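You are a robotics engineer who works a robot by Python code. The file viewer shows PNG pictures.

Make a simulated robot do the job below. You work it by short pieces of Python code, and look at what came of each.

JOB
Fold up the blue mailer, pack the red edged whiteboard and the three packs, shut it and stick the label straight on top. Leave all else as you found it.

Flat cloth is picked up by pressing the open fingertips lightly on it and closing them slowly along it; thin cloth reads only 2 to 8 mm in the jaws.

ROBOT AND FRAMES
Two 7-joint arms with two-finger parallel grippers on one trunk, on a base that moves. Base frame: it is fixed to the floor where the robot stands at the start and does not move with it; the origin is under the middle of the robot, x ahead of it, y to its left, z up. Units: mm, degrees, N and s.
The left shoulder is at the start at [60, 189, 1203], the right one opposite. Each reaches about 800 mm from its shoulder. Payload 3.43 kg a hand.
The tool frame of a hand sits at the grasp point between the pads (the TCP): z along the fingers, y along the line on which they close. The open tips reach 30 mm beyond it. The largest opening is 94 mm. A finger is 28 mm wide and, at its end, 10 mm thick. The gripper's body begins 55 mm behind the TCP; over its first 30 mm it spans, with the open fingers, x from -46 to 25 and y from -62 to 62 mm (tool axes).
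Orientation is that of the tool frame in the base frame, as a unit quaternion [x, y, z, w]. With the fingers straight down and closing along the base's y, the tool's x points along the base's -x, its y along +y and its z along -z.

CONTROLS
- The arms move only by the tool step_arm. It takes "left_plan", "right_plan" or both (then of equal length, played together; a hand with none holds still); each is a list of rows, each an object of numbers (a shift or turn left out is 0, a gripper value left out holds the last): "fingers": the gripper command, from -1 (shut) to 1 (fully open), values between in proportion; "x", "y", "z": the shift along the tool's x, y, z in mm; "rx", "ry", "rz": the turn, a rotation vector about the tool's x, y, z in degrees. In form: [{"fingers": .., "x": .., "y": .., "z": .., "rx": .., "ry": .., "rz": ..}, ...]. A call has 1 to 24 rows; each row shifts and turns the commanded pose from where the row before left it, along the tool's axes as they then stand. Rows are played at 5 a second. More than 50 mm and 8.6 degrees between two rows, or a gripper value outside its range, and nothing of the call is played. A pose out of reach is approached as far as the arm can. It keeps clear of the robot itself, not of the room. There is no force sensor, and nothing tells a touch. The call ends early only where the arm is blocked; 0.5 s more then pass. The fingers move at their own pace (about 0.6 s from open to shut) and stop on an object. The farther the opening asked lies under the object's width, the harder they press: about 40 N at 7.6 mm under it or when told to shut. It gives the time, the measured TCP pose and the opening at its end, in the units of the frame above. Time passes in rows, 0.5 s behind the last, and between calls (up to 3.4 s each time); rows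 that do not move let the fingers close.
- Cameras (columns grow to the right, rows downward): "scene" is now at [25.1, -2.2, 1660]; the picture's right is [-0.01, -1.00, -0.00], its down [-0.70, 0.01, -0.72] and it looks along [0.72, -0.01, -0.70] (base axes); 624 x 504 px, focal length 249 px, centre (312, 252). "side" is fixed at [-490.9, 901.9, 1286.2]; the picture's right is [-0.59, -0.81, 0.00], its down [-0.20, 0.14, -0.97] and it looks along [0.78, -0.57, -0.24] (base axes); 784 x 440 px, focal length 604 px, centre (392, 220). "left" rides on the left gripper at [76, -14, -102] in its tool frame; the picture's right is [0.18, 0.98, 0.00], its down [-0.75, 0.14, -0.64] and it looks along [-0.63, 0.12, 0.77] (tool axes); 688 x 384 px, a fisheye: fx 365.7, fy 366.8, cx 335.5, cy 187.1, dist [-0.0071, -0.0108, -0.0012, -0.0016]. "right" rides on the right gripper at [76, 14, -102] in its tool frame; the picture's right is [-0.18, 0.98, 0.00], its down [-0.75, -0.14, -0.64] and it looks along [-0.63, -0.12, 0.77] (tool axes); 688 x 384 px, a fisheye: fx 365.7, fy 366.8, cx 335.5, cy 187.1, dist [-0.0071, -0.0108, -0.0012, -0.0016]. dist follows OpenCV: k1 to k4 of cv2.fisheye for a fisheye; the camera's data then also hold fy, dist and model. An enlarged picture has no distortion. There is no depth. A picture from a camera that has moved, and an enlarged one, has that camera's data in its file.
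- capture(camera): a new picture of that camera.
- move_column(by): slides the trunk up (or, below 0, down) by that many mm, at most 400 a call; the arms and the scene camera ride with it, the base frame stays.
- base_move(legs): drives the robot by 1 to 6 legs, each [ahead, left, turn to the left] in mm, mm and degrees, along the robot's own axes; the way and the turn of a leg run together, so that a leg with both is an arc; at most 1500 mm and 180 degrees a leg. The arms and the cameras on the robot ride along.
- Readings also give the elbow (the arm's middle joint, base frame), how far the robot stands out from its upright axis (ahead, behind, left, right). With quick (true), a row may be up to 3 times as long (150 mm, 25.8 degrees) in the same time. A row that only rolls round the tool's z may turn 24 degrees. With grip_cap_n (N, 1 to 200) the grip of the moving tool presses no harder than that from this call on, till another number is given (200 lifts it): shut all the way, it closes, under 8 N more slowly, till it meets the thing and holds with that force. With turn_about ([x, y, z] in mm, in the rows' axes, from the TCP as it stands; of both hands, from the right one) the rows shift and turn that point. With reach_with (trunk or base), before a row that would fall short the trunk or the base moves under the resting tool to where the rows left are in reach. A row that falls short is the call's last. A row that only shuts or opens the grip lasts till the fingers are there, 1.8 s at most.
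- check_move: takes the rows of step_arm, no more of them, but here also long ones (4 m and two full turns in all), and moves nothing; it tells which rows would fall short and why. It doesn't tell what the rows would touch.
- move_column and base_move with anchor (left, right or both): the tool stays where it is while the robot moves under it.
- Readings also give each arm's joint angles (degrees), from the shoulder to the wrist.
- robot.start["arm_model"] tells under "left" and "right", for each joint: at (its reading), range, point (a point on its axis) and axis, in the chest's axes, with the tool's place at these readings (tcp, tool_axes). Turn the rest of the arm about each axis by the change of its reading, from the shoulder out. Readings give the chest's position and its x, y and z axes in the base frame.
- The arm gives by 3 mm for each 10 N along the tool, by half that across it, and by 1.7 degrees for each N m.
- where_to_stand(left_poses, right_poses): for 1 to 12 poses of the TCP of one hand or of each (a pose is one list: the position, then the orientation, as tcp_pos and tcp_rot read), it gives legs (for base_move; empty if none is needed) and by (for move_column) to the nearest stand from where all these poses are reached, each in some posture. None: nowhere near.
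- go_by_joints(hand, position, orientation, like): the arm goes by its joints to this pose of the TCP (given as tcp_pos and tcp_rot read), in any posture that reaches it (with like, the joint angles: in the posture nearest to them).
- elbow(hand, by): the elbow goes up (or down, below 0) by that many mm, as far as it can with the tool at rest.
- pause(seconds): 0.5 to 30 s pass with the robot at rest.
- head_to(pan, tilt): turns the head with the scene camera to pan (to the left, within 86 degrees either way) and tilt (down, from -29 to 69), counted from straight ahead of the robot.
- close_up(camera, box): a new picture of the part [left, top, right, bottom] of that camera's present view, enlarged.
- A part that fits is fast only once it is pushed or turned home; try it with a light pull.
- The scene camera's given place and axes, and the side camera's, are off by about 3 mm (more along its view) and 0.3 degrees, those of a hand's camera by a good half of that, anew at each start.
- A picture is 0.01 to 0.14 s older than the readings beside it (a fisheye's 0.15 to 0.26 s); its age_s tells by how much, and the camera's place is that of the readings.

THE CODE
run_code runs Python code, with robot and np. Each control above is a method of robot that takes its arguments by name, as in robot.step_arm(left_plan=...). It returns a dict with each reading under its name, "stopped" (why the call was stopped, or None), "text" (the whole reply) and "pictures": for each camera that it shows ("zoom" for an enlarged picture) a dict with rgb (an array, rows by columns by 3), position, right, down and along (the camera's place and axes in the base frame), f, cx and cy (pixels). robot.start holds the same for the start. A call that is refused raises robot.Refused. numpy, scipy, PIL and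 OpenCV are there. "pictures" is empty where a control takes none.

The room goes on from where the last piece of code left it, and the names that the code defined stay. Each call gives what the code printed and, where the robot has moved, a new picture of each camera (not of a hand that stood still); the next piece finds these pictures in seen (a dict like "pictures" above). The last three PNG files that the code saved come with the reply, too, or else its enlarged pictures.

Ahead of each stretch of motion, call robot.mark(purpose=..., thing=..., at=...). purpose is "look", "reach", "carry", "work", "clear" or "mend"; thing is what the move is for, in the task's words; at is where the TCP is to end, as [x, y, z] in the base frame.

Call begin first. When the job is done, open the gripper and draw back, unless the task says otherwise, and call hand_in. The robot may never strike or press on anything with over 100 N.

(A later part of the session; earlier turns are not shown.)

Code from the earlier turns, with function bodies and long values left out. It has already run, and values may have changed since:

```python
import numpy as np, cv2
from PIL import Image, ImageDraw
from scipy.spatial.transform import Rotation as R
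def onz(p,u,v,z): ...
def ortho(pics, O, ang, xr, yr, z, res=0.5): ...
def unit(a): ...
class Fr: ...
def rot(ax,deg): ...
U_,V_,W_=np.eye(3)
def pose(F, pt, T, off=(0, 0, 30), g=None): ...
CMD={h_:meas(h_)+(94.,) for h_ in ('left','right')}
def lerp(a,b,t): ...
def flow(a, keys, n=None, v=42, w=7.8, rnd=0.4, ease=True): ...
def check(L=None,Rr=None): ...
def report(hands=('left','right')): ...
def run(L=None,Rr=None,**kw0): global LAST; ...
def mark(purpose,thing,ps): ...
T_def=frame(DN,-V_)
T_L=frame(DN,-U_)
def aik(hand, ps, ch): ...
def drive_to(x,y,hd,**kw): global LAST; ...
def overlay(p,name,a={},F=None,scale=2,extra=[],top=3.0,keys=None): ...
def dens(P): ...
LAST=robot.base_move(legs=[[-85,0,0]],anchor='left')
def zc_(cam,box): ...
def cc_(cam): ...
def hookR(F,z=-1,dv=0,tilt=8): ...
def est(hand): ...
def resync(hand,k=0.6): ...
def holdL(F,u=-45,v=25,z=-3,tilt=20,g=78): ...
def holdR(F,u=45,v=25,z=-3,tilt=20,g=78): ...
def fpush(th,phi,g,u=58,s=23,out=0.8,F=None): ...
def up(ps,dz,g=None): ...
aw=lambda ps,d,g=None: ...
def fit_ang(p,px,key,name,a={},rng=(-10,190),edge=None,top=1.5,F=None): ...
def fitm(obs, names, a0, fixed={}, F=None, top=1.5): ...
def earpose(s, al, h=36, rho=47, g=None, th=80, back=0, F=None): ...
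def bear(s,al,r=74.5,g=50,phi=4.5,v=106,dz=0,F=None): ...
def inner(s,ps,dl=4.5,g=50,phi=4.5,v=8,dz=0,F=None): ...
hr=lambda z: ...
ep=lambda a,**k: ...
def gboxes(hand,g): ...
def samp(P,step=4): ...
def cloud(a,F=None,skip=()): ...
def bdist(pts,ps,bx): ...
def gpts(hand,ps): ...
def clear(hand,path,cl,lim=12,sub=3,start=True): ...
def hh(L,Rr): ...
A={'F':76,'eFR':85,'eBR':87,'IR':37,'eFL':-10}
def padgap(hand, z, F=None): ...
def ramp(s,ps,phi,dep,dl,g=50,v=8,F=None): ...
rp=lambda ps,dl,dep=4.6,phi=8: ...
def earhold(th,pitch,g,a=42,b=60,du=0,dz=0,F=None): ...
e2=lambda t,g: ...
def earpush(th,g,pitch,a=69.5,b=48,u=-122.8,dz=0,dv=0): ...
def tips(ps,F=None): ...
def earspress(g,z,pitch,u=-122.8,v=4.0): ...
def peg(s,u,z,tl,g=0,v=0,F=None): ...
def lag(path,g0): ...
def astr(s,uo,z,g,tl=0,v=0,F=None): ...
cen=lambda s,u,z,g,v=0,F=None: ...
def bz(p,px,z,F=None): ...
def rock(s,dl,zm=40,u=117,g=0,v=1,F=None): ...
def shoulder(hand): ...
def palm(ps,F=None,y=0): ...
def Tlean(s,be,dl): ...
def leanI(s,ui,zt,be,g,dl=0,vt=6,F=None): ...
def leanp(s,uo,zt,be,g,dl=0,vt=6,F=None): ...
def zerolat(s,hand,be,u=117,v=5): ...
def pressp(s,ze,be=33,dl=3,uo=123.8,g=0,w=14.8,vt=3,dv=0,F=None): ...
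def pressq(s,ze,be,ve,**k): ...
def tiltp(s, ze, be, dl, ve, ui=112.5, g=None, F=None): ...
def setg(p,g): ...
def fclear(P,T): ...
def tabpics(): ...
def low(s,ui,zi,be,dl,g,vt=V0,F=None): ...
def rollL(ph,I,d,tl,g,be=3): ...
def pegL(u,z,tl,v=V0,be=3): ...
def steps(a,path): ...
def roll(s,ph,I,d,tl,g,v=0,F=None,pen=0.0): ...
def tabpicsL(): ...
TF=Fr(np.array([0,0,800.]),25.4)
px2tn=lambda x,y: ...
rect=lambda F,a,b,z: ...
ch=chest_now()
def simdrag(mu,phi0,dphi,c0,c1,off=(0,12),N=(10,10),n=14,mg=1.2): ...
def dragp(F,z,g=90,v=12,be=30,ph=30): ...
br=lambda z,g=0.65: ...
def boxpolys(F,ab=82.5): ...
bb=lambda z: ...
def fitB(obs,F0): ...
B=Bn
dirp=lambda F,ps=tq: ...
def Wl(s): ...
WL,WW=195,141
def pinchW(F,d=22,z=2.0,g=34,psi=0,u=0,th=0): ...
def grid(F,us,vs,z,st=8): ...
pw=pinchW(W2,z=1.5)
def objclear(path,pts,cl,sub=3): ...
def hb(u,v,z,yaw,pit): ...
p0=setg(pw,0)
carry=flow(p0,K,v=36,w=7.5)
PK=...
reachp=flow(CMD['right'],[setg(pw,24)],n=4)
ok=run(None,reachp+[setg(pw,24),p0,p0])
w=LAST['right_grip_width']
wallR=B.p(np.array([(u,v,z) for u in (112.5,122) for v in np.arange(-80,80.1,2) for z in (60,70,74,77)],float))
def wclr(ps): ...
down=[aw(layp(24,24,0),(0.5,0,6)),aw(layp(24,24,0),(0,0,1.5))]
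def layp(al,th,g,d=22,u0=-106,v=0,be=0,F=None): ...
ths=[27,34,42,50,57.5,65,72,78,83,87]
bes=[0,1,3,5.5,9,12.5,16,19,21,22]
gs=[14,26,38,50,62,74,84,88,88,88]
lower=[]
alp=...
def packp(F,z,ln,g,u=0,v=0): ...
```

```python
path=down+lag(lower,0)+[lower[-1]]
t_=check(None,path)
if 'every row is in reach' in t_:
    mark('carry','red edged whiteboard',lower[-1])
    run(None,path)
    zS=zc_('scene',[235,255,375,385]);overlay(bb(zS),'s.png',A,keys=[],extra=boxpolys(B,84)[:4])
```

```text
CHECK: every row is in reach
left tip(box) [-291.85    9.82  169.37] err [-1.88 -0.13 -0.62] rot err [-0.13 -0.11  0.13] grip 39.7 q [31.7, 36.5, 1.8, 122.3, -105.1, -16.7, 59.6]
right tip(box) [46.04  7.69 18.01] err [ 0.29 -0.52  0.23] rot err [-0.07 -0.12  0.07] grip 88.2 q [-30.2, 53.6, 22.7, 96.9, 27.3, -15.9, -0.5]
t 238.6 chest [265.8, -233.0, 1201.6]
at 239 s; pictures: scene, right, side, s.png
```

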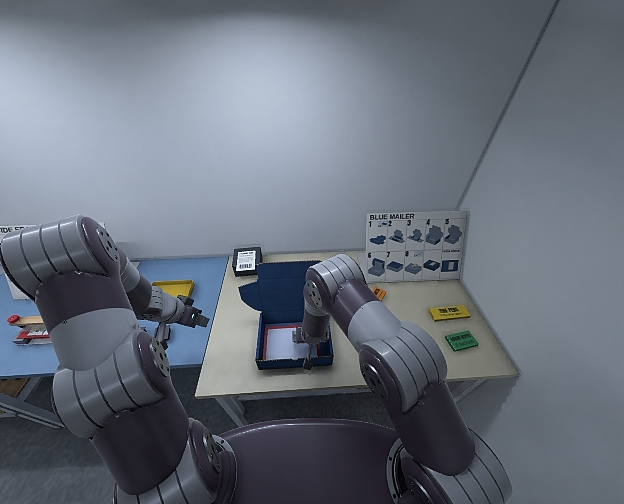

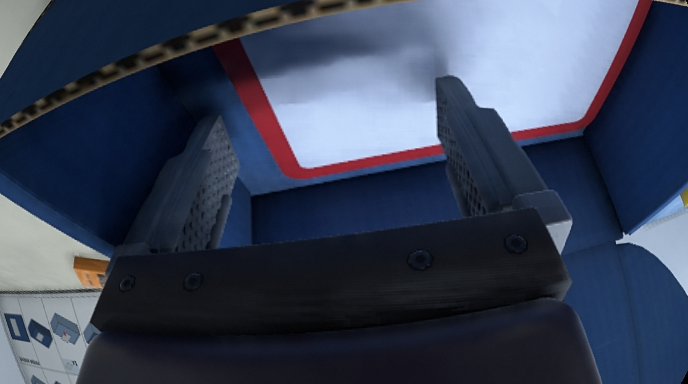

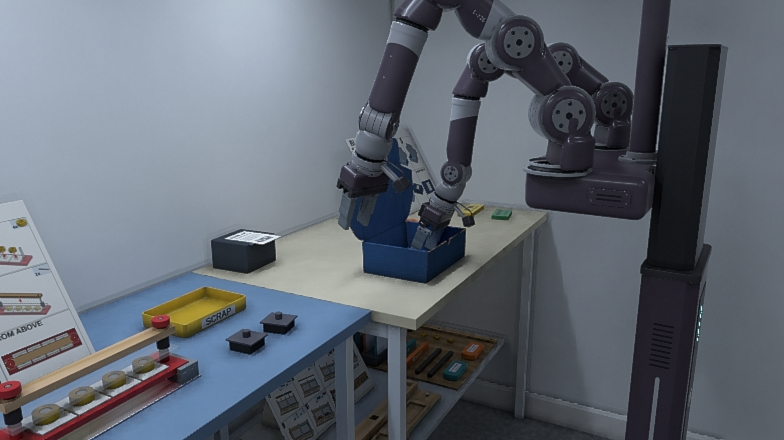

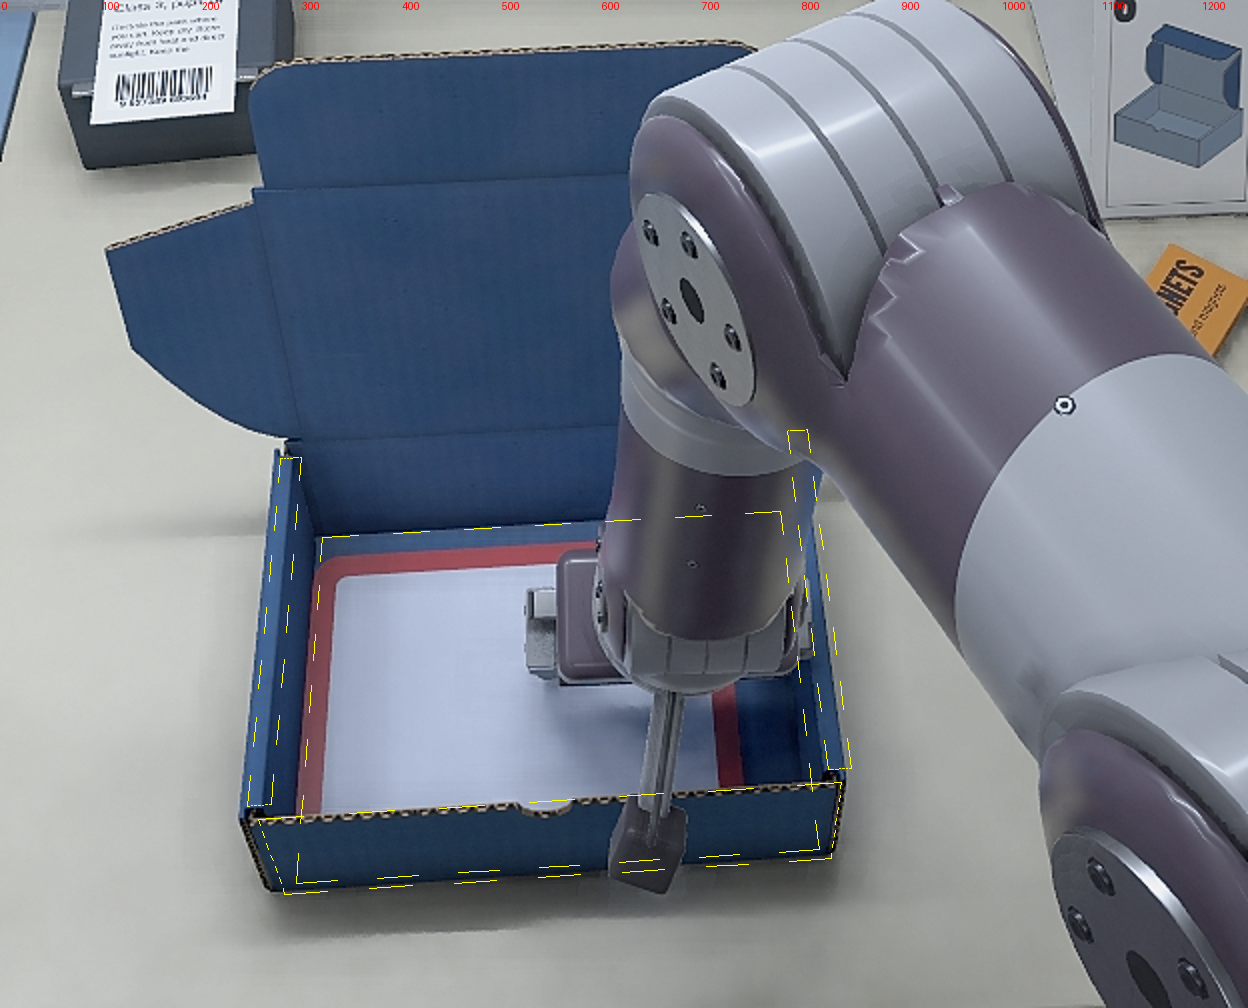

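```python
def zl(ps,hand,w=1.0,lat=0):
    sh=B.p(shoulder(hand));r_=ps[0]-sh;r_[2]=0;r_=unit(r_);n_=np.cross(W_,r_)   # n_ = left of arm plane
    z=ps[1][:,2];a_=np.arctan2(z@n_,-z[2])-np.radians(lat)
    return (ps[0],R.from_rotvec(-w*a_*r_).as_matrix()@ps[1],ps[2])
def latof(ps,hand):
    sh=B.p(shoulder(hand));r_=ps[0]-sh;r_[2]=0;r_=unit(r_);z=ps[1][:,2];return np.degrees([np.arcsin(z@np.cross(W_,r_)),np.arctan2(z@r_,-z[2])]).round(1)
DB=TF.d((40,80,0))
F,L_,W__,H_=PK['pens'];gp=packp(F,2.5,0,70);prep=up(gp,45);pre0=(prep[0]-DB,prep[1],70)
c0=CMD['right'];k1=(c0[0]+B.d((-4,-8,85)),c0[1],72)
k2=lerp(k1,pre0,0.35);k2=(k2[0]*np.array([1,1,0])+np.array([0,0,800+155.]),k2[1],70)
path=flow(c0,[k1,k2,pre0],n=20)
path=[zl(p,'right',min(1,max(0,(i-0.5)/3))) for i,p in enumerate(path)]
print(steps(c0,path));print([tuple(latof(p,'right')) for p in path[::2]]);clear('right',path,cloud(A),start=False);t_=check(None,path)
for p in path[::3]+path[-1:]:
    s=aik('right',p,ch);s=s[np.abs(s[:,4])<90];print(len(s),s[0].round(0),s[-1].round(0))
```

```text
[(17, 0.0), (32, 1.1), (31, 2.9), (31, 5.5), (32, 5.3), (32, 5.2), (32, 5.2), (32, 5.3), (32, 5.3), (32, 5.3), (32, 5.3), (32, 5.2), (32, 5.3), (32, 5.3), (32, 5.3), (32, 5.3), (32, 5.3), (32, 5.3), (32, 5.3), (14, 2.4)]
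[(np.float64(-6.0), np.float64(21.4)), (np.float64(-3.0), np.float64(21.0)), (np.float64(-0.0), np.float64(19.1)), (np.float64(-0.0), np.float64(17.0)), (np.float64(-0.0), np.float64(14.6)), (np.float64(-0.0), np.float64(12.0)), (np.float64(0.0), np.float64(9.2)), (np.float64(0.0), np.float64(6.4)), (np.float64(0.0), np.float64(3.5)), (np.float64(-0.0), np.float64(0.7))]
right near: {('fin-', 'IR'): (9.9, 0)}
CHECK: every row is in reach
15 [-30.  19.  92.  38. -33.  13.  58.] [-30.  73. -22. 123.  26. -16.   1.]
14 [-23.  -2.  93.  50.  -3.  18.  30.] [-23.  44.   8. 116.   7.  -8.  20.]
15 [-10.  -6.  91.  56.   0.  21.  30.] [-10.  57. -24. 135.  -0.  -5.  30.]
13 [ 4. -2. 90. 51. -0. 27. 32.] [  4.  39.  12. 112.  -1.   3.  33.]
14 [16. 10. 93. 31. -0. 37. 35.] [ 16.  48.   8. 104.  -0.  11.  35.]
15 [27. 32. 87.  5. -0. 51. 39.] [27. 59.  1. 91. -0. 23. 39.]
7 [35. 57. 46. 23. -0. 54. 46.] [35. 72.  1. 65. -0. 42. 46.]
4 [37. 63. 32. 32. -0. 52. 47.] [37. 71.  9. 54. -0. 46. 47.]
at 239 s; pictures: scene, side
```

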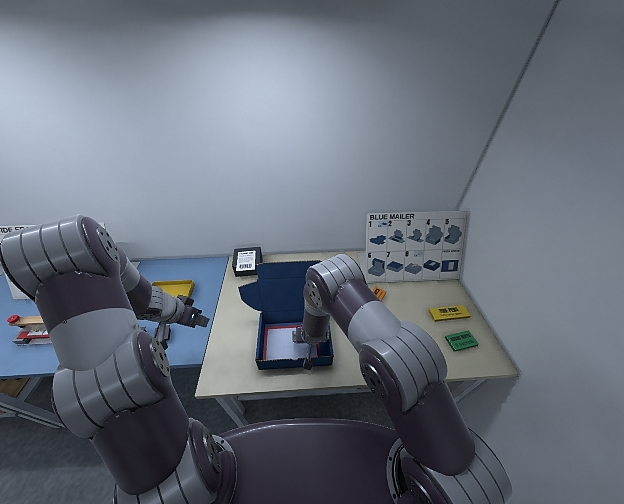

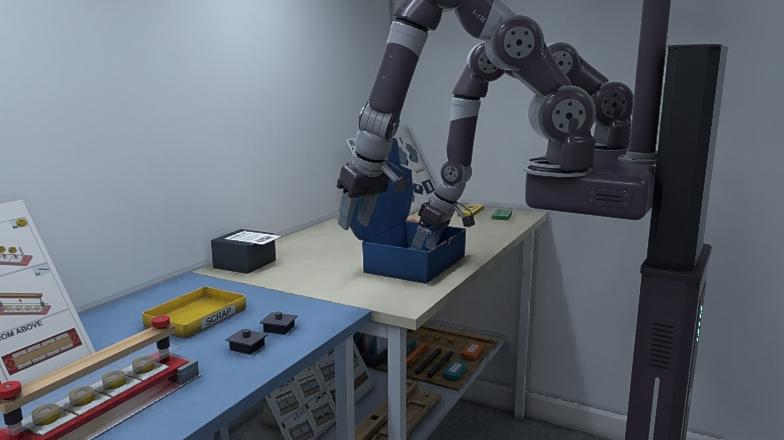

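```python
mark('reach','pack of fine pens',gp)
ok=run(None,path)
q=LAST['right_joint angles']
if ok and abs(q[4])<40:
    x0,y0,h0_=LAST['robot x, y, heading']
    drive_to(x0+DB[0],y0+DB[1],h0_)
    x1,y1,h1_=LAST['robot x, y, heading']
    for h_ in ('left','right'):
        Rz=rot(W_,h1_-h0_);c=CMD[h_];CMD[h_]=(np.array([x1,y1,0])+Rz@(c[0]-np.array([x0,y0,0])),Rz@c[1],c[2]);resync(h_)
    report()
    pRc=cc_('right');overlay(pRc,'r.png',{},keys=[],extra=[rect(F_,L1/2,W1_/2,H1) for F_,L1,W1_,H1 in PK.values()])
    zS=zc_('scene',[225,265,385,400]);overlay(bb(zS),'s.png',A,keys=[],extra=boxpolys(B,84)[:4])
```

```text
left tip(box) [-290.68    9.25  170.02] err [-0.67 -0.59  0.08] rot err [-0.34 -0.02  0.13] grip 39.7 q [31.8, 36.5, 1.6, 122.4, -105.6, -16.8, 60.1]
right tip(box) [557.76   1.25  45.2 ] err [-1.59 -1.75 -2.3 ] rot err [-0.1  -0.06 -0.2 ] grip 70.2 q [37.1, 67.9, 12.9, 55.1, 0.1, 44.0, 46.8]
t 243.9 chest [267.5, -233.8, 1199.4]
leg [ 82.23 -35.19] 0.0
time_s: 245.6
left_tcp_pos: [618.5, 244.5, 997.0]
left_tcp_rot: [-0.047, 0.981, 0.008, 0.189]
left_grip_width: 39.7
left_joint angles: [31.8, 36.4, 1.6, 122.5, -105.5, -16.8, 60.0]
left_elbow: [469.9, 135.8, 1431.8]
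right_tcp_pos: [987.0, -523.5, 875.4]
right_tcp_rot: [0.513, 0.858, 0.0, 0.0]
right_grip_width: 70.2
right_joint angles: [37.1, 67.9, 12.9, 55.1, 0.1, 44.1, 46.7]
right_elbow: [780.5, -469.8, 1252.7]
trunk travel left (down, up): [-773.0, 217.0]
robot x, y, heading: [354.9, -238.0, 22.1]
stands out: [533.0, 264.0, 416.0, 557.0]
chest position: [356.8, -236.7, 1200.2]
chest axes: [[0.9266, 0.3761, -0.0016], [-0.3761, 0.9266, 0.0004], [0.0017, 0.0002, 1.0]]
head pan, tilt: [-0.5, 44.0]
left read-cmd [ 1.44 -3.76 -0.82] cam-cmd [ 2.16 -4.07  0.78]
right read-cmd [ 0.12 -6.1  -2.1 ] cam-cmd [ 0.72 -5.34 -0.7 ]
left tip(box) [-249.33   87.76  169.15] err [ 0.36 -1.41 -0.81] rot err [-0.13 -0.03 -0.05] grip 39.7 q [31.8, 36.4, 1.6, 122.5, -105.5, -16.8, 60.0]
right tip(box) [598.64  80.06  45.4 ] err [-0.14 -2.67 -1.26] rot err [-0.    0.   -0.18] grip 70.2 q [37.1, 67.9, 12.9, 55.1, 0.1, 44.1, 46.7]
at 246 s; pictures: scene, right, left, side, r.png, s.png
```

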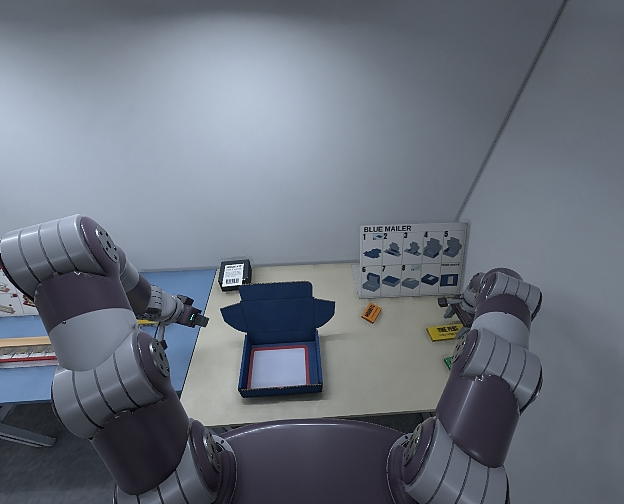

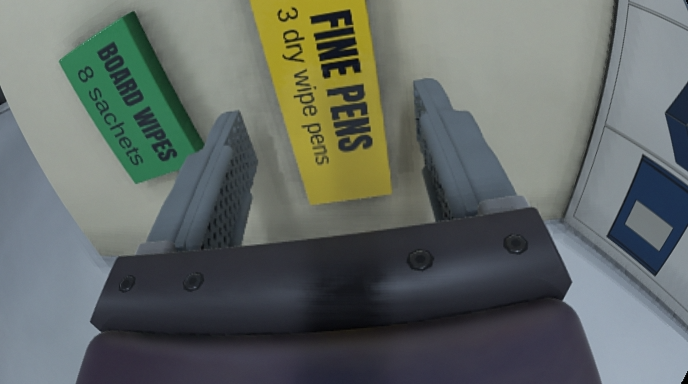

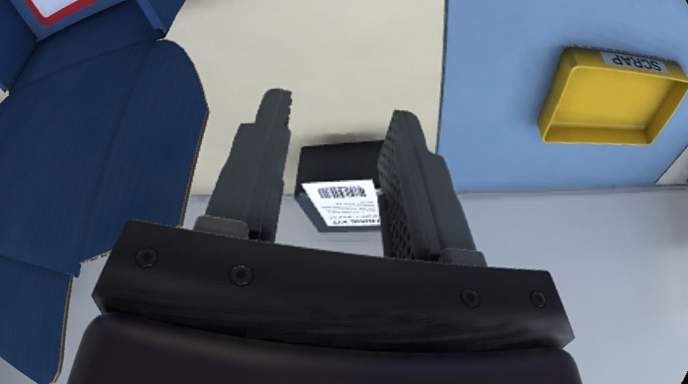

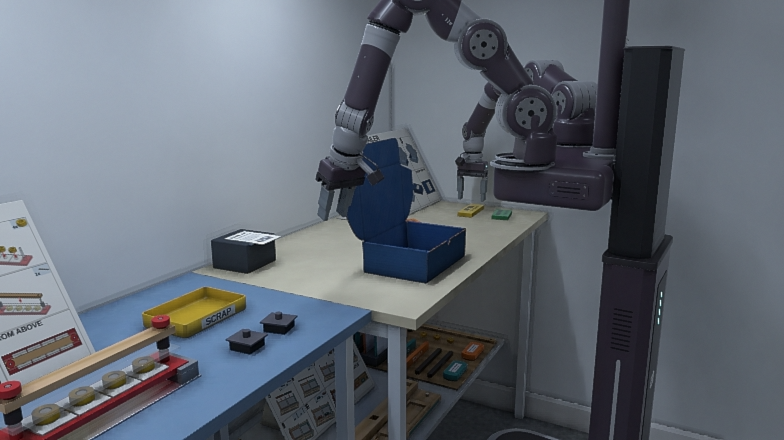

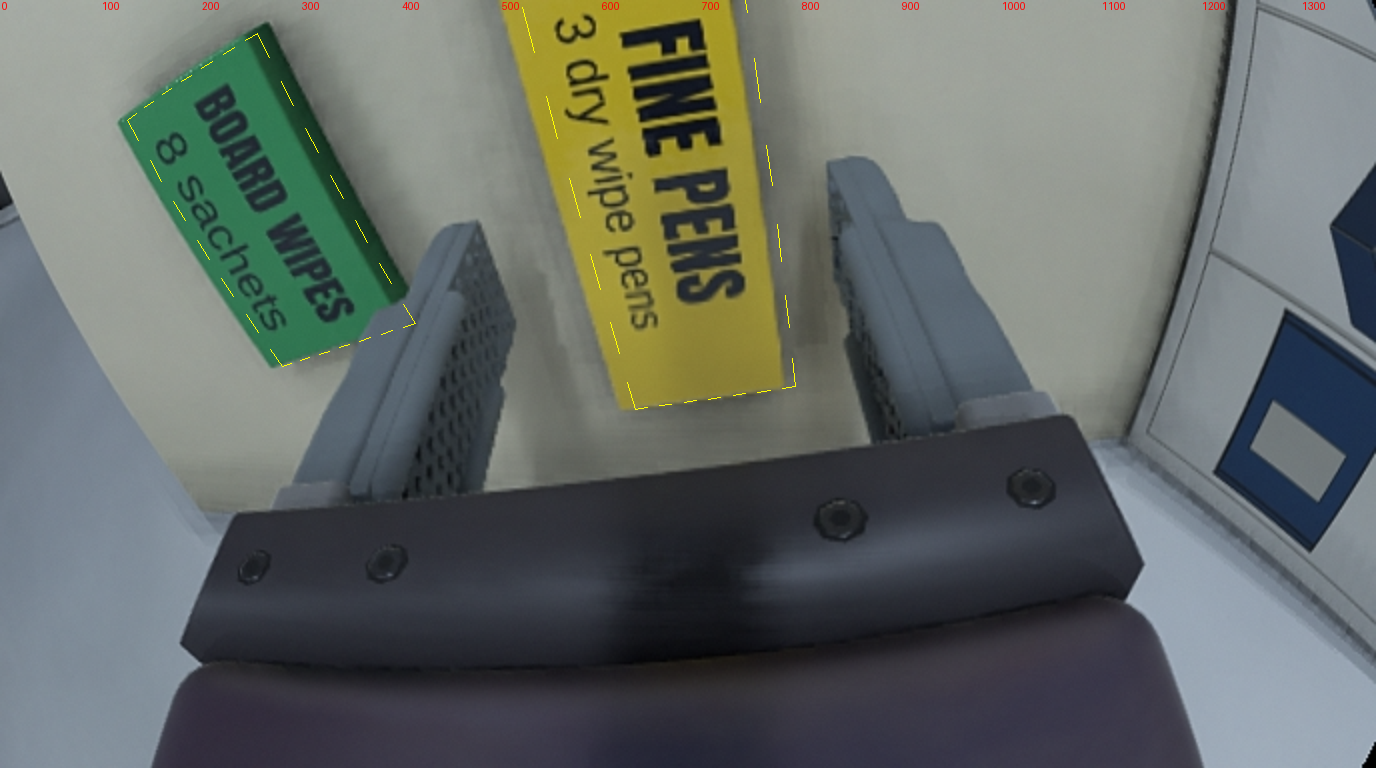

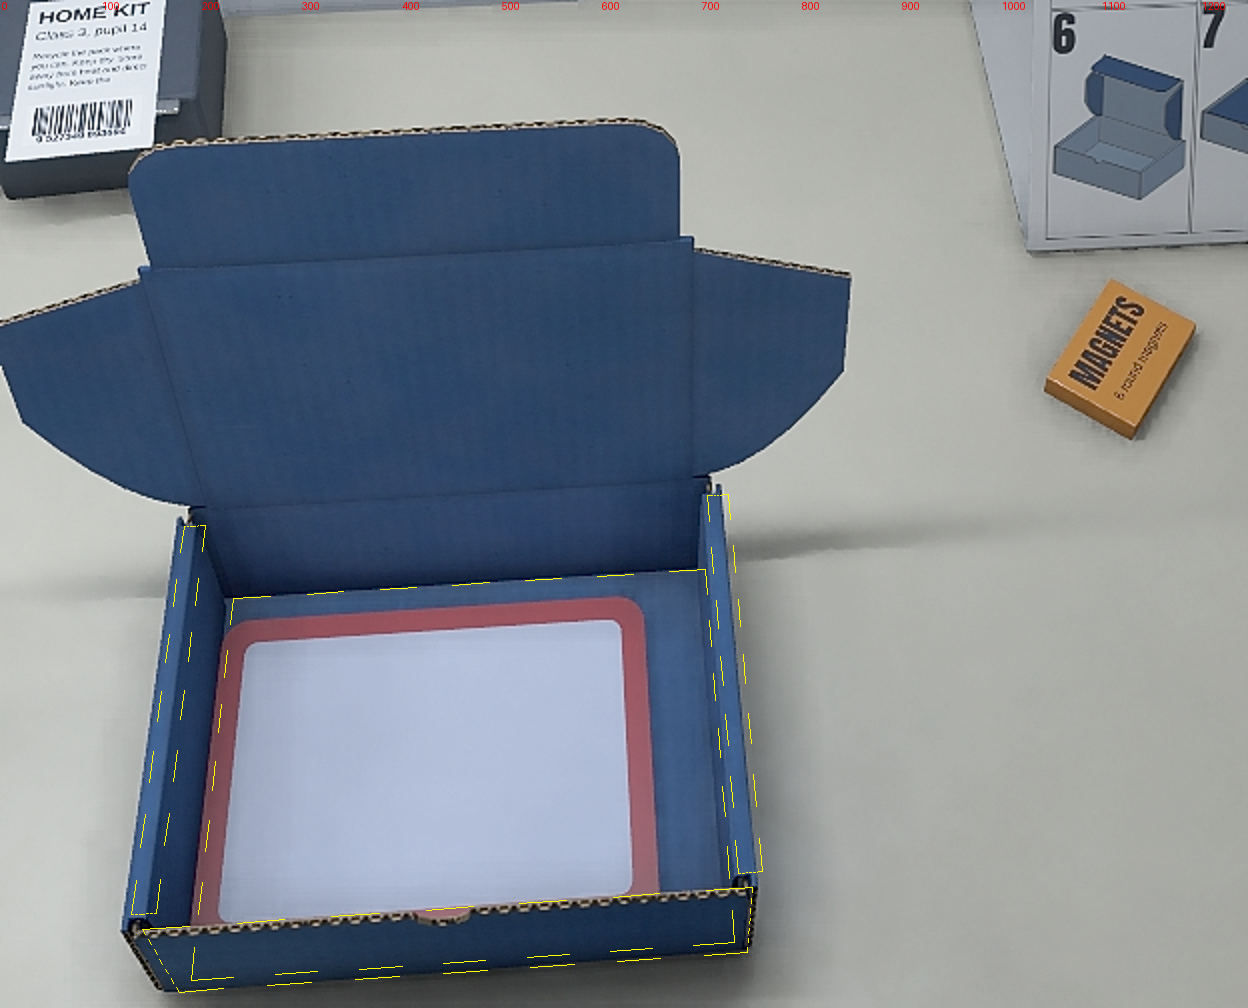

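```python
F=PK['pens'][0];print([F.inv(onz(pRc,x/2,y/2,814)).round(1) for x,y in [(620,409),(782,388),(502,0),(733,0)]])
F=PK['wipes'][0];print([F.inv(onz(pRc,x/2,y/2,813)).round(1) for x,y in [(118,122),(249,31),(272,367)]])
F=PK['mag'][0];print([F.inv(onz(zS,x/2,y/2,814.5)).round(1) for x,y in [(1112,278),(1196,319),(1134,425),(1046,380)]])
zD=zc_('side',[345,205,480,300]);overlay(bb(zD),'d.png',A,keys=[],extra=boxpolys(B,84))
Bs=fitB([(zS,(226,598),(-112,82,3)),(zS,(698,569),(112,82,3)),(zS,(164,991),(-117.5,-84.5,0.5)),(zS,(745,951),(117.5,-84.5,0.5))],B)
print(est('right')[0]-CMD['right'][0])
```

```text
[array([ 71.2, -29.2,  14. ]), array([71.9, 20.5, 14. ]), array([-53. , -28.5,  14. ]), array([-42.2,  21.8,  14. ])]
[array([-48.7, -31.1,  13. ]), array([-49.,  25.,  13.]), array([ 46.2, -31.1,  13. ])]
[array([38.2, 24.5, 14.5]), array([ 40.5, -23.1,  14.5]), array([-35.8, -23.7,  14.5]), array([-38.4,  24.4,  14.5])]
[-3.56  0.2   0.  ] 0.007778962248292358 [0.6 0.6 2.6 2.6]
[-1.99 -1.13 -0.56]
at 246 s; pictures: d.png
```

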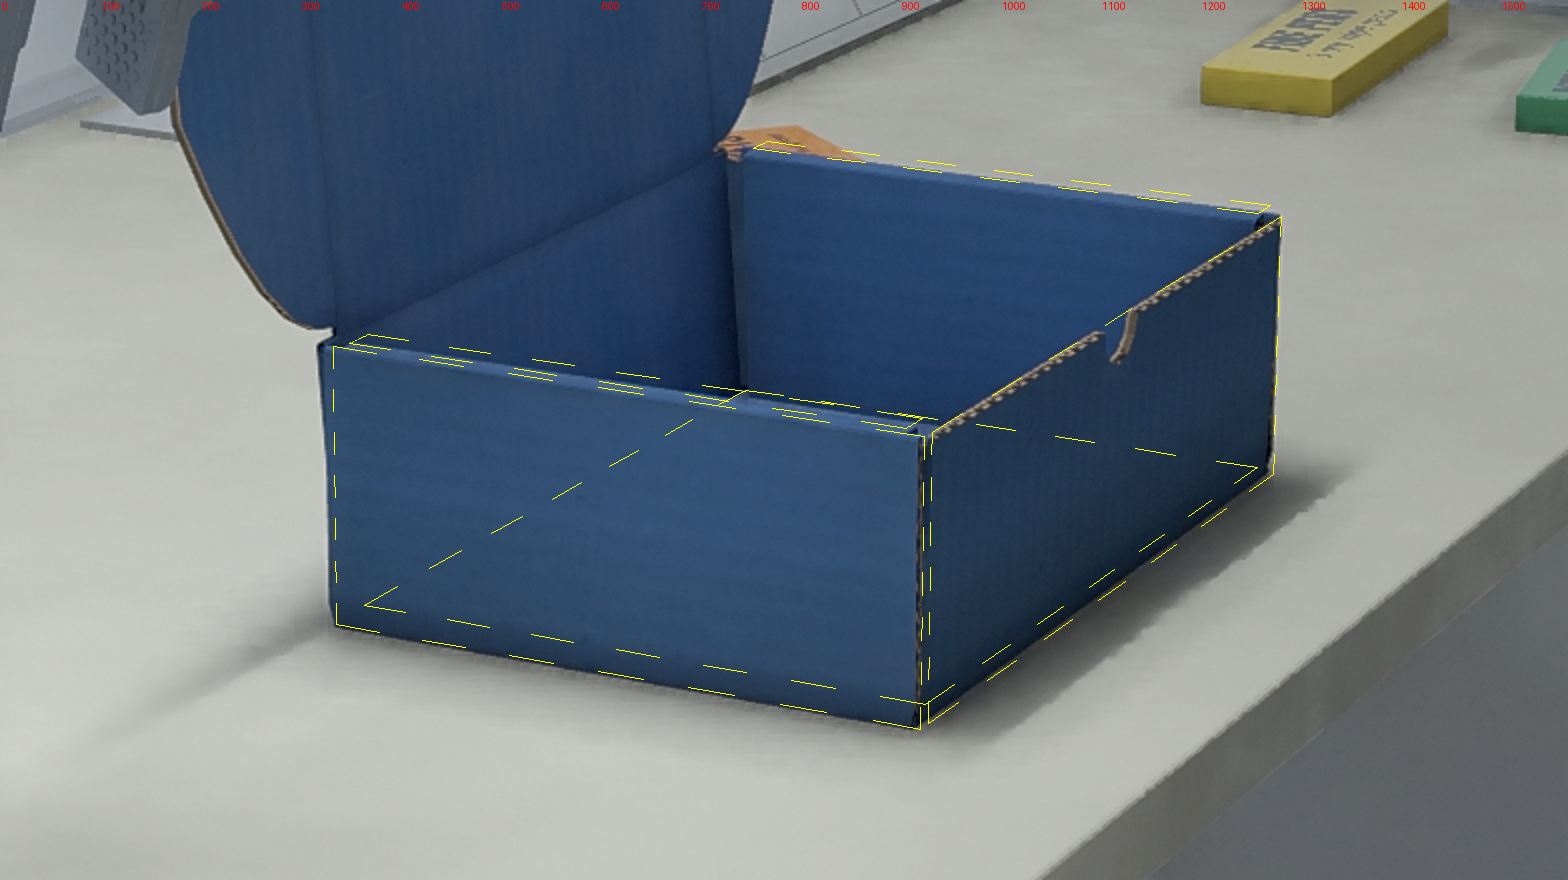

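```python
B=Bs
def shiftF(F,du,dv,da=0): return Fr(F.p(du,dv,0),F.ang+da)
PK['pens']=(shiftF(PK['pens'][0],-0.5,-1.8),)+PK['pens'][1:];PK['wipes']=(shiftF(PK['wipes'][0],-1,-1.2),)+PK['wipes'][1:]
def tin(ps,hand,deg):
    sh=B.p(shoulder(hand));r_=ps[0]-sh;r_[2]=0;n_=np.cross(W_,unit(r_));return (ps[0],R.from_rotvec(np.radians(deg)*n_).as_matrix()@ps[1],ps[2])
def bump(path,hand,deg,a=2,b=3):
    n=len(path);return [tin(p,hand,deg*np.sin(np.pi*np.clip((i+1-a)/(n-a-b),0,1))**2) for i,p in enumerate(path)]
def packpts(L_,W__,H_,zt): return np.array([(x,y,30+zt-z) for x in np.linspace(-L_/2,L_/2,16) for y in np.linspace(-W__/2,W__/2,7) for z in (0,H_)])
F,L_,W__,H_=PK['pens'];gp=packp(F,3.5,0,62);gc=setg(gp,W__-6)
put=packp(B,9.5,0,W__-6,0,37)
carry=bump(flow(gc,[up(gc,50),packp(B,118,0,gc[2],290,22),packp(B,112,0,gc[2],8,30),aw(put,(0,-1,35)),put],v=42),'right',7,2,5)
cl=cloud(A);print(steps(gc,carry));objclear(carry,packpts(L_,W__,H_,3.5),cl);clear('right',carry,cl,start=False);hh(None,carry)
desc=flow(CMD['right'],[gp],n=4)
t_=check(None,desc+carry);print(latof(carry[8],'right'))
if 'every row is in reach' in t_:
    ok=run(None,desc+[gp,gc,gc]);w=LAST['right_grip_width']
    if ok and W__-4.5<w<W__+2:
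        mark('carry','pack of fine pens',put);run(None,carry)
        zS=zc_('scene',[225,265,385,400]);Image.fromarray(bb(zS)['rgb']).save('s.png')
        pRc=cc_('right');overlay(bb(pRc),'r.png',A,keys=[],extra=boxpolys(B,84)[:4])
```

```text
[(23, 0.0), (37, 0.2), (41, 0.6), (41, 1.3), (41, 1.8), (41, 1.8), (41, 1.4), (41, 0.9), (41, 0.9), (41, 1.5), (41, 1.8), (41, 1.8), (41, 1.3), (41, 0.5), (41, 0.0), (41, 0.0), (40, 0.0), (41, 0.0), (19, 0.0)]
object near {'B': (np.float64(19.4), 17), 'base': (np.float64(1.5), 17)}
right near: {('body', 'Lid'): (1.9, 17), ('tip+', 'base'): (6.5, 17), ('tip-', 'base'): (6.5, 17)}
hand-hand min 102 at 16
CHECK: every row is in reach
[ 0.  -6.5]
left tip(box) [-245.78   87.99  168.72] err [ 0.35 -0.96 -1.21] rot err [-0.24  0.02 -0.05] grip 39.7 q [31.8, 36.5, 1.6, 122.4, -105.6, -16.8, 60.1]
right tip(box) [602.73  78.74   3.  ] err [ 0.26 -2.19 -0.5 ] rot err [ 0.03  0.16 -0.3 ] grip 48.1 q [37.3, 75.1, 12.2, 50.1, 0.5, 42.6, 46.3]
t 248.2 chest [356.8, -236.7, 1200.2]
left tip(box) [-247.14   87.26  169.45] err [-1.02 -1.75 -0.51] rot err [-0.14 -0.05  0.06] grip 39.7 q [31.6, 36.4, 1.6, 122.5, -105.5, -16.8, 60.1]
right tip(box) [ 0.15 36.36  7.9 ] err [ 0.19 -0.69 -1.6 ] rot err [ 0.1   0.06 -0.29] grip 48.1 q [-39.7, 56.2, 26.8, 71.8, 0.1, 25.0, 126.5]
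t 252.6 chest [353.8, -235.5, 1200.8]
at 253 s; pictures: scene, right, side, s.png, r.png
```

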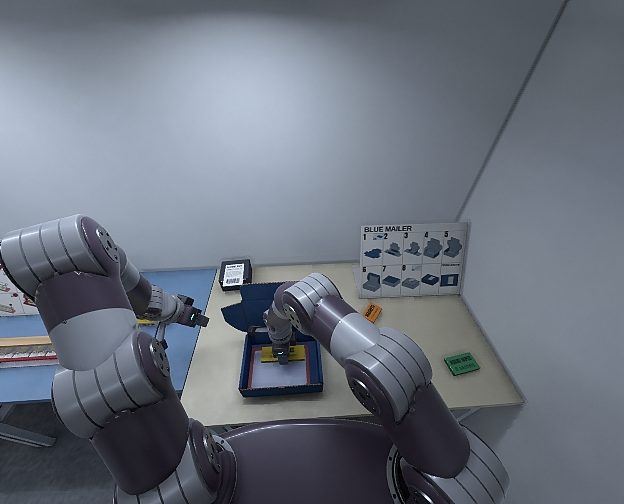

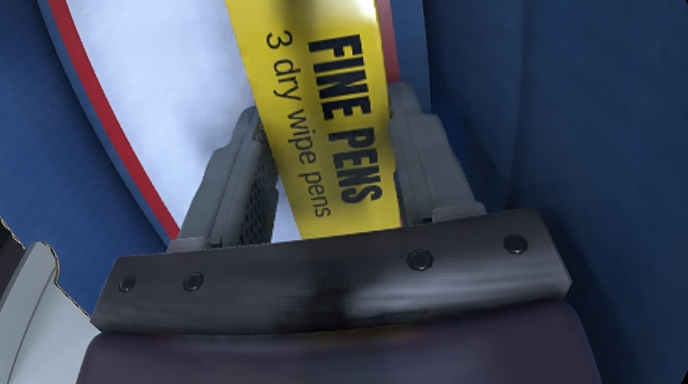

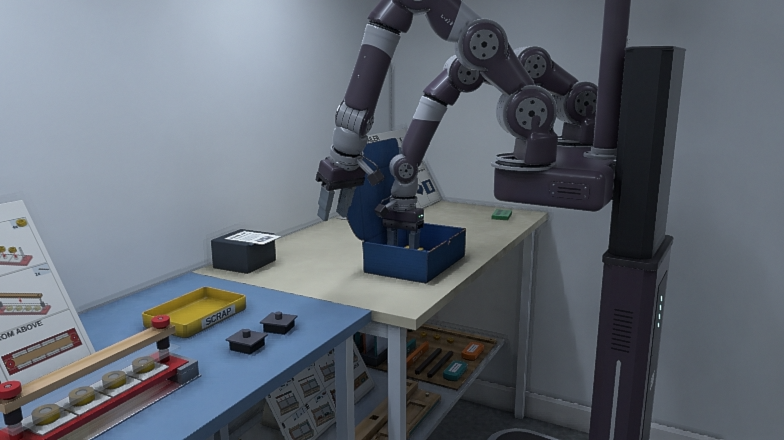

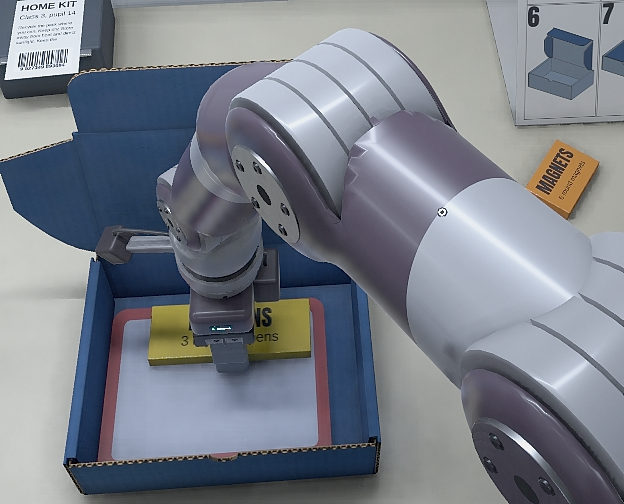

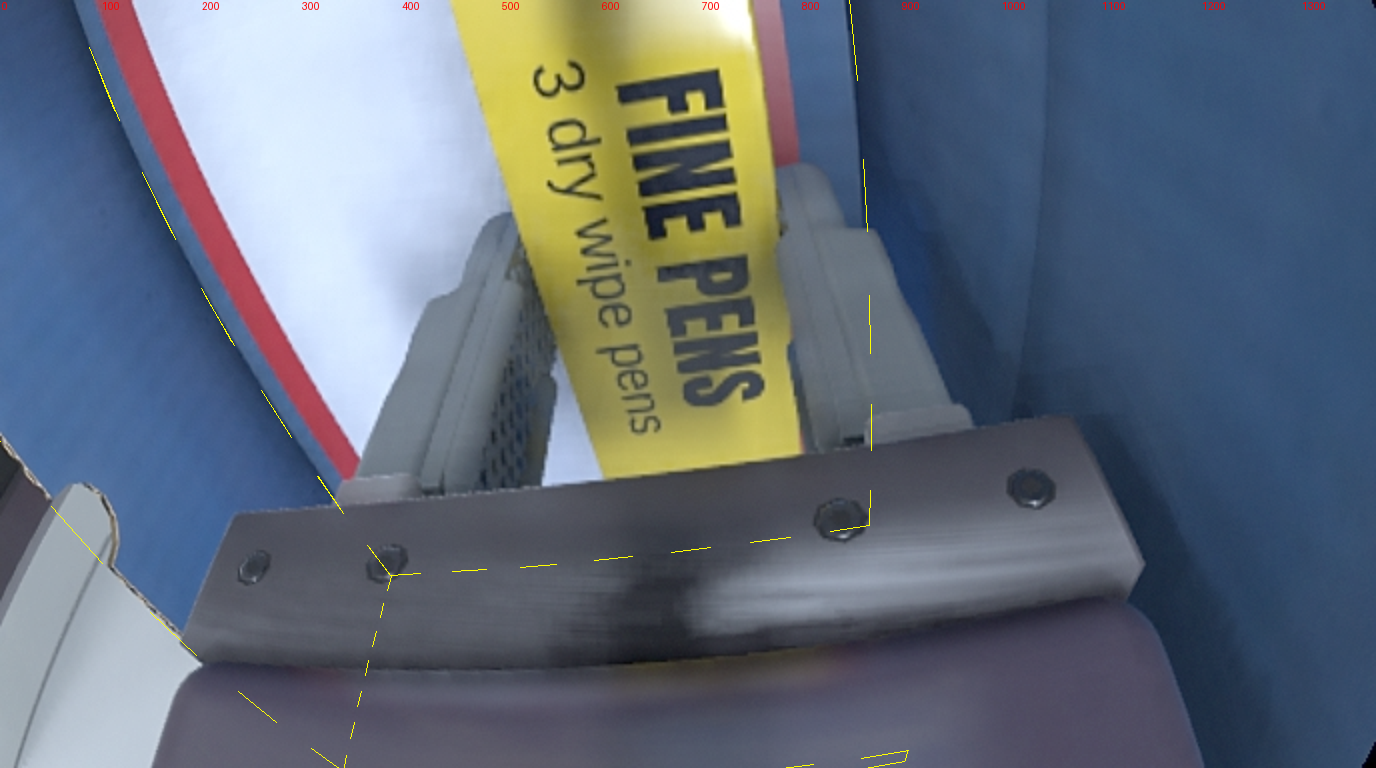

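```python
F,L_,W__,H_=PK['wipes'];gp=packp(F,3.5,0,68);gc=setg(gp,W__-6)
c0=setg(CMD['right'],56)
go=bump(flow(c0,[aw(c0,(0,-3,45)),packp(B,108,0,60,25,22),packp(B,105,0,68,300,-5),up(gp,45),gp],v=43),'right',7,4,2)
put=packp(B,9.5,0,gc[2],-42,-31.5)
carry=bump(flow(gc,[up(gc,50),packp(B,118,0,gc[2],280,-20),packp(B,110,0,gc[2],-30,-28),up(put,40),up(put,14)],v=42),'right',9,2,5)
print(steps(c0,go),steps(gc,carry));objclear(carry,packpts(L_,W__,H_,3.5),cl);clear('right',go+carry,cl,start=False);hh(None,carry)
t_=check(None,go+carry)
if 'every row is in reach' in t_:
    mark('reach','pack of board wipes',gp)
    ok=run(None,[c0,c0]+go+[gp,gc,gc]);w=LAST['right_grip_width']
    if ok and W__-4.5<w<W__+2:
        zS=zc_('scene',[225,265,385,400]);ortho([zS],B.O,B.ang,(-130,130),(-100,100),820,0.3).save('a.png')
```

```text
[(23, 0.0), (42, 0.0), (41, 0.0), (42, 0.0), (42, 0.5), (42, 1.3), (42, 1.8), (42, 1.8), (42, 1.6), (42, 1.3), (42, 1.4), (42, 1.9), (42, 2.3), (42, 2.2), (42, 1.9), (42, 1.4), (37, 0.7), (19, 0.0)] [(23, 0.0), (37, 0.6), (42, 1.4), (42, 2.1), (42, 2.6), (42, 2.7), (42, 2.2), (42, 1.7), (42, 1.6), (42, 2.0), (42, 2.4), (42, 2.3), (42, 1.7), (42, 0.6), (42, 0.0), (42, 0.0), (38, 0.0), (42, 0.0), (19, 0.0)]
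object near {'F': (np.float64(21.9), 17), 'IL': (np.float64(21.7), 17), 'base': (np.float64(15.5), 17)}
right near: {('body', 'Lid'): (9.1, 0), ('fin-', 'F'): (11.4, 35)}
hand-hand min 77 at 16
CHECK: every row is in reach
left tip(box) [-246.48   87.38  169.95] err [-0.3  -1.65 -0.01] rot err [-0.1   0.06  0.08] grip 39.7 q [31.7, 36.5, 1.5, 122.4, -105.7, -16.8, 60.2]
right tip(box) [593.58 -36.42   0.5 ] err [ 0.49 -3.77 -3.  ] rot err [-0.09 -0.07 -0.28] grip 53.2 q [45.9, 55.8, 28.6, 71.7, -0.1, 23.8, 31.6]
t 258.3 chest [355.4, -236.9, 1200.8]
at 258 s; pictures: scene, right, side, a.png
```

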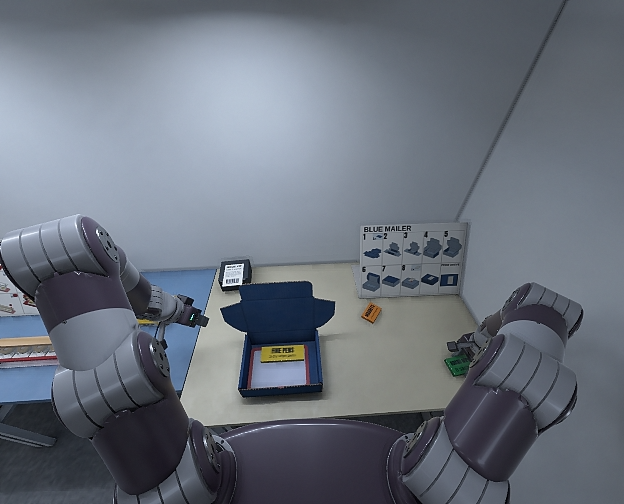

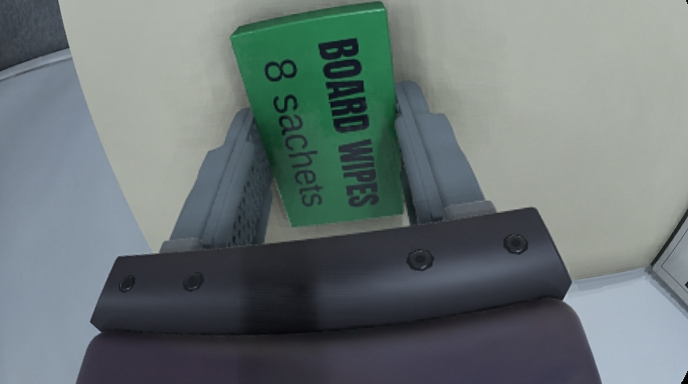

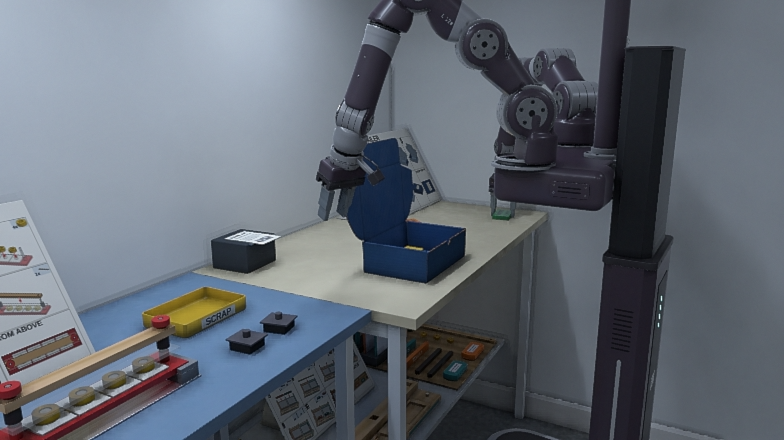

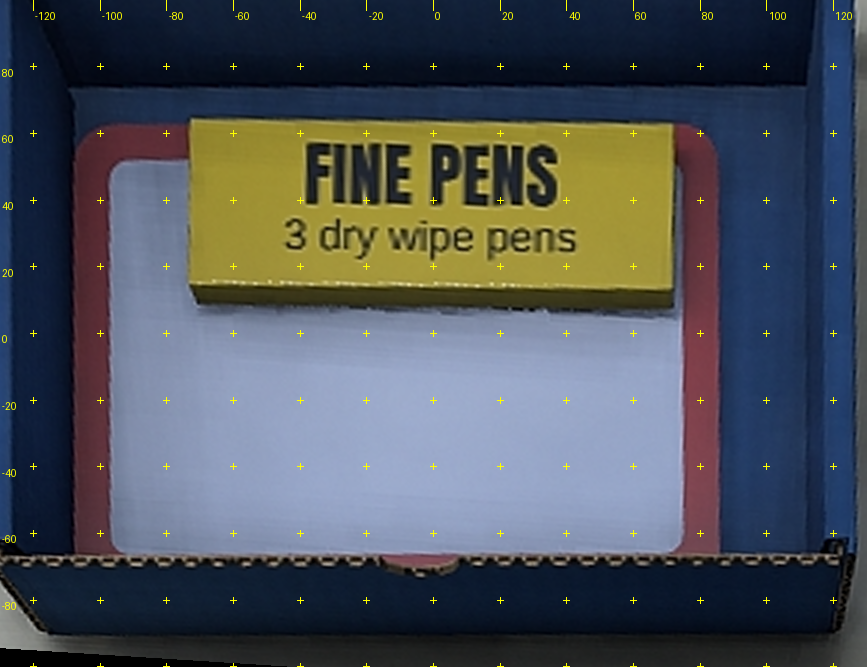

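```python
put=packp(B,9.7,0,gc[2],-42,-30.5)
carry=bump(flow(gc,[up(gc,50),packp(B,118,0,gc[2],280,-20),packp(B,110,0,gc[2],-30,-28),up(put,40),put],v=42),'right',9,2,5)
carry=carry[:-1]+[lerp(carry[-2],put,0.7),put]
mark('carry','pack of board wipes',put);run(None,carry)
zS=zc_('scene',[225,265,385,400]);Image.fromarray(bb(zS)['rgb']).save('s.png')
pRc=cc_('right');overlay(bb(pRc),'r.png',A,keys=[],extra=boxpolys(B,84)[:4]+[rect(shiftF(B,-0.5,39),72.3,24.5,20)])
print(B.M.T@(est('right')[0]-CMD['right'][0]))
```

```text
left tip(box) [-247.78   87.78  169.05] err [-1.65 -1.23 -0.91] rot err [-0.14 -0.05  0.06] grip 39.7 q [31.6, 36.5, 1.6, 122.4, -105.6, -16.7, 60.2]
right tip(box) [-42.36 -27.77   7.2 ] err [-0.41  2.69 -2.5 ] rot err [ 0.06 -0.1  -0.29] grip 53.4 q [-49.8, 52.3, 31.1, 74.9, 0.0, 21.7, 136.8]
t 263.5 chest [355.0, -235.1, 1200.3]
[ 0.18  2.32 -2.74]
at 264 s; pictures: scene, right, side, s.png, r.png
```

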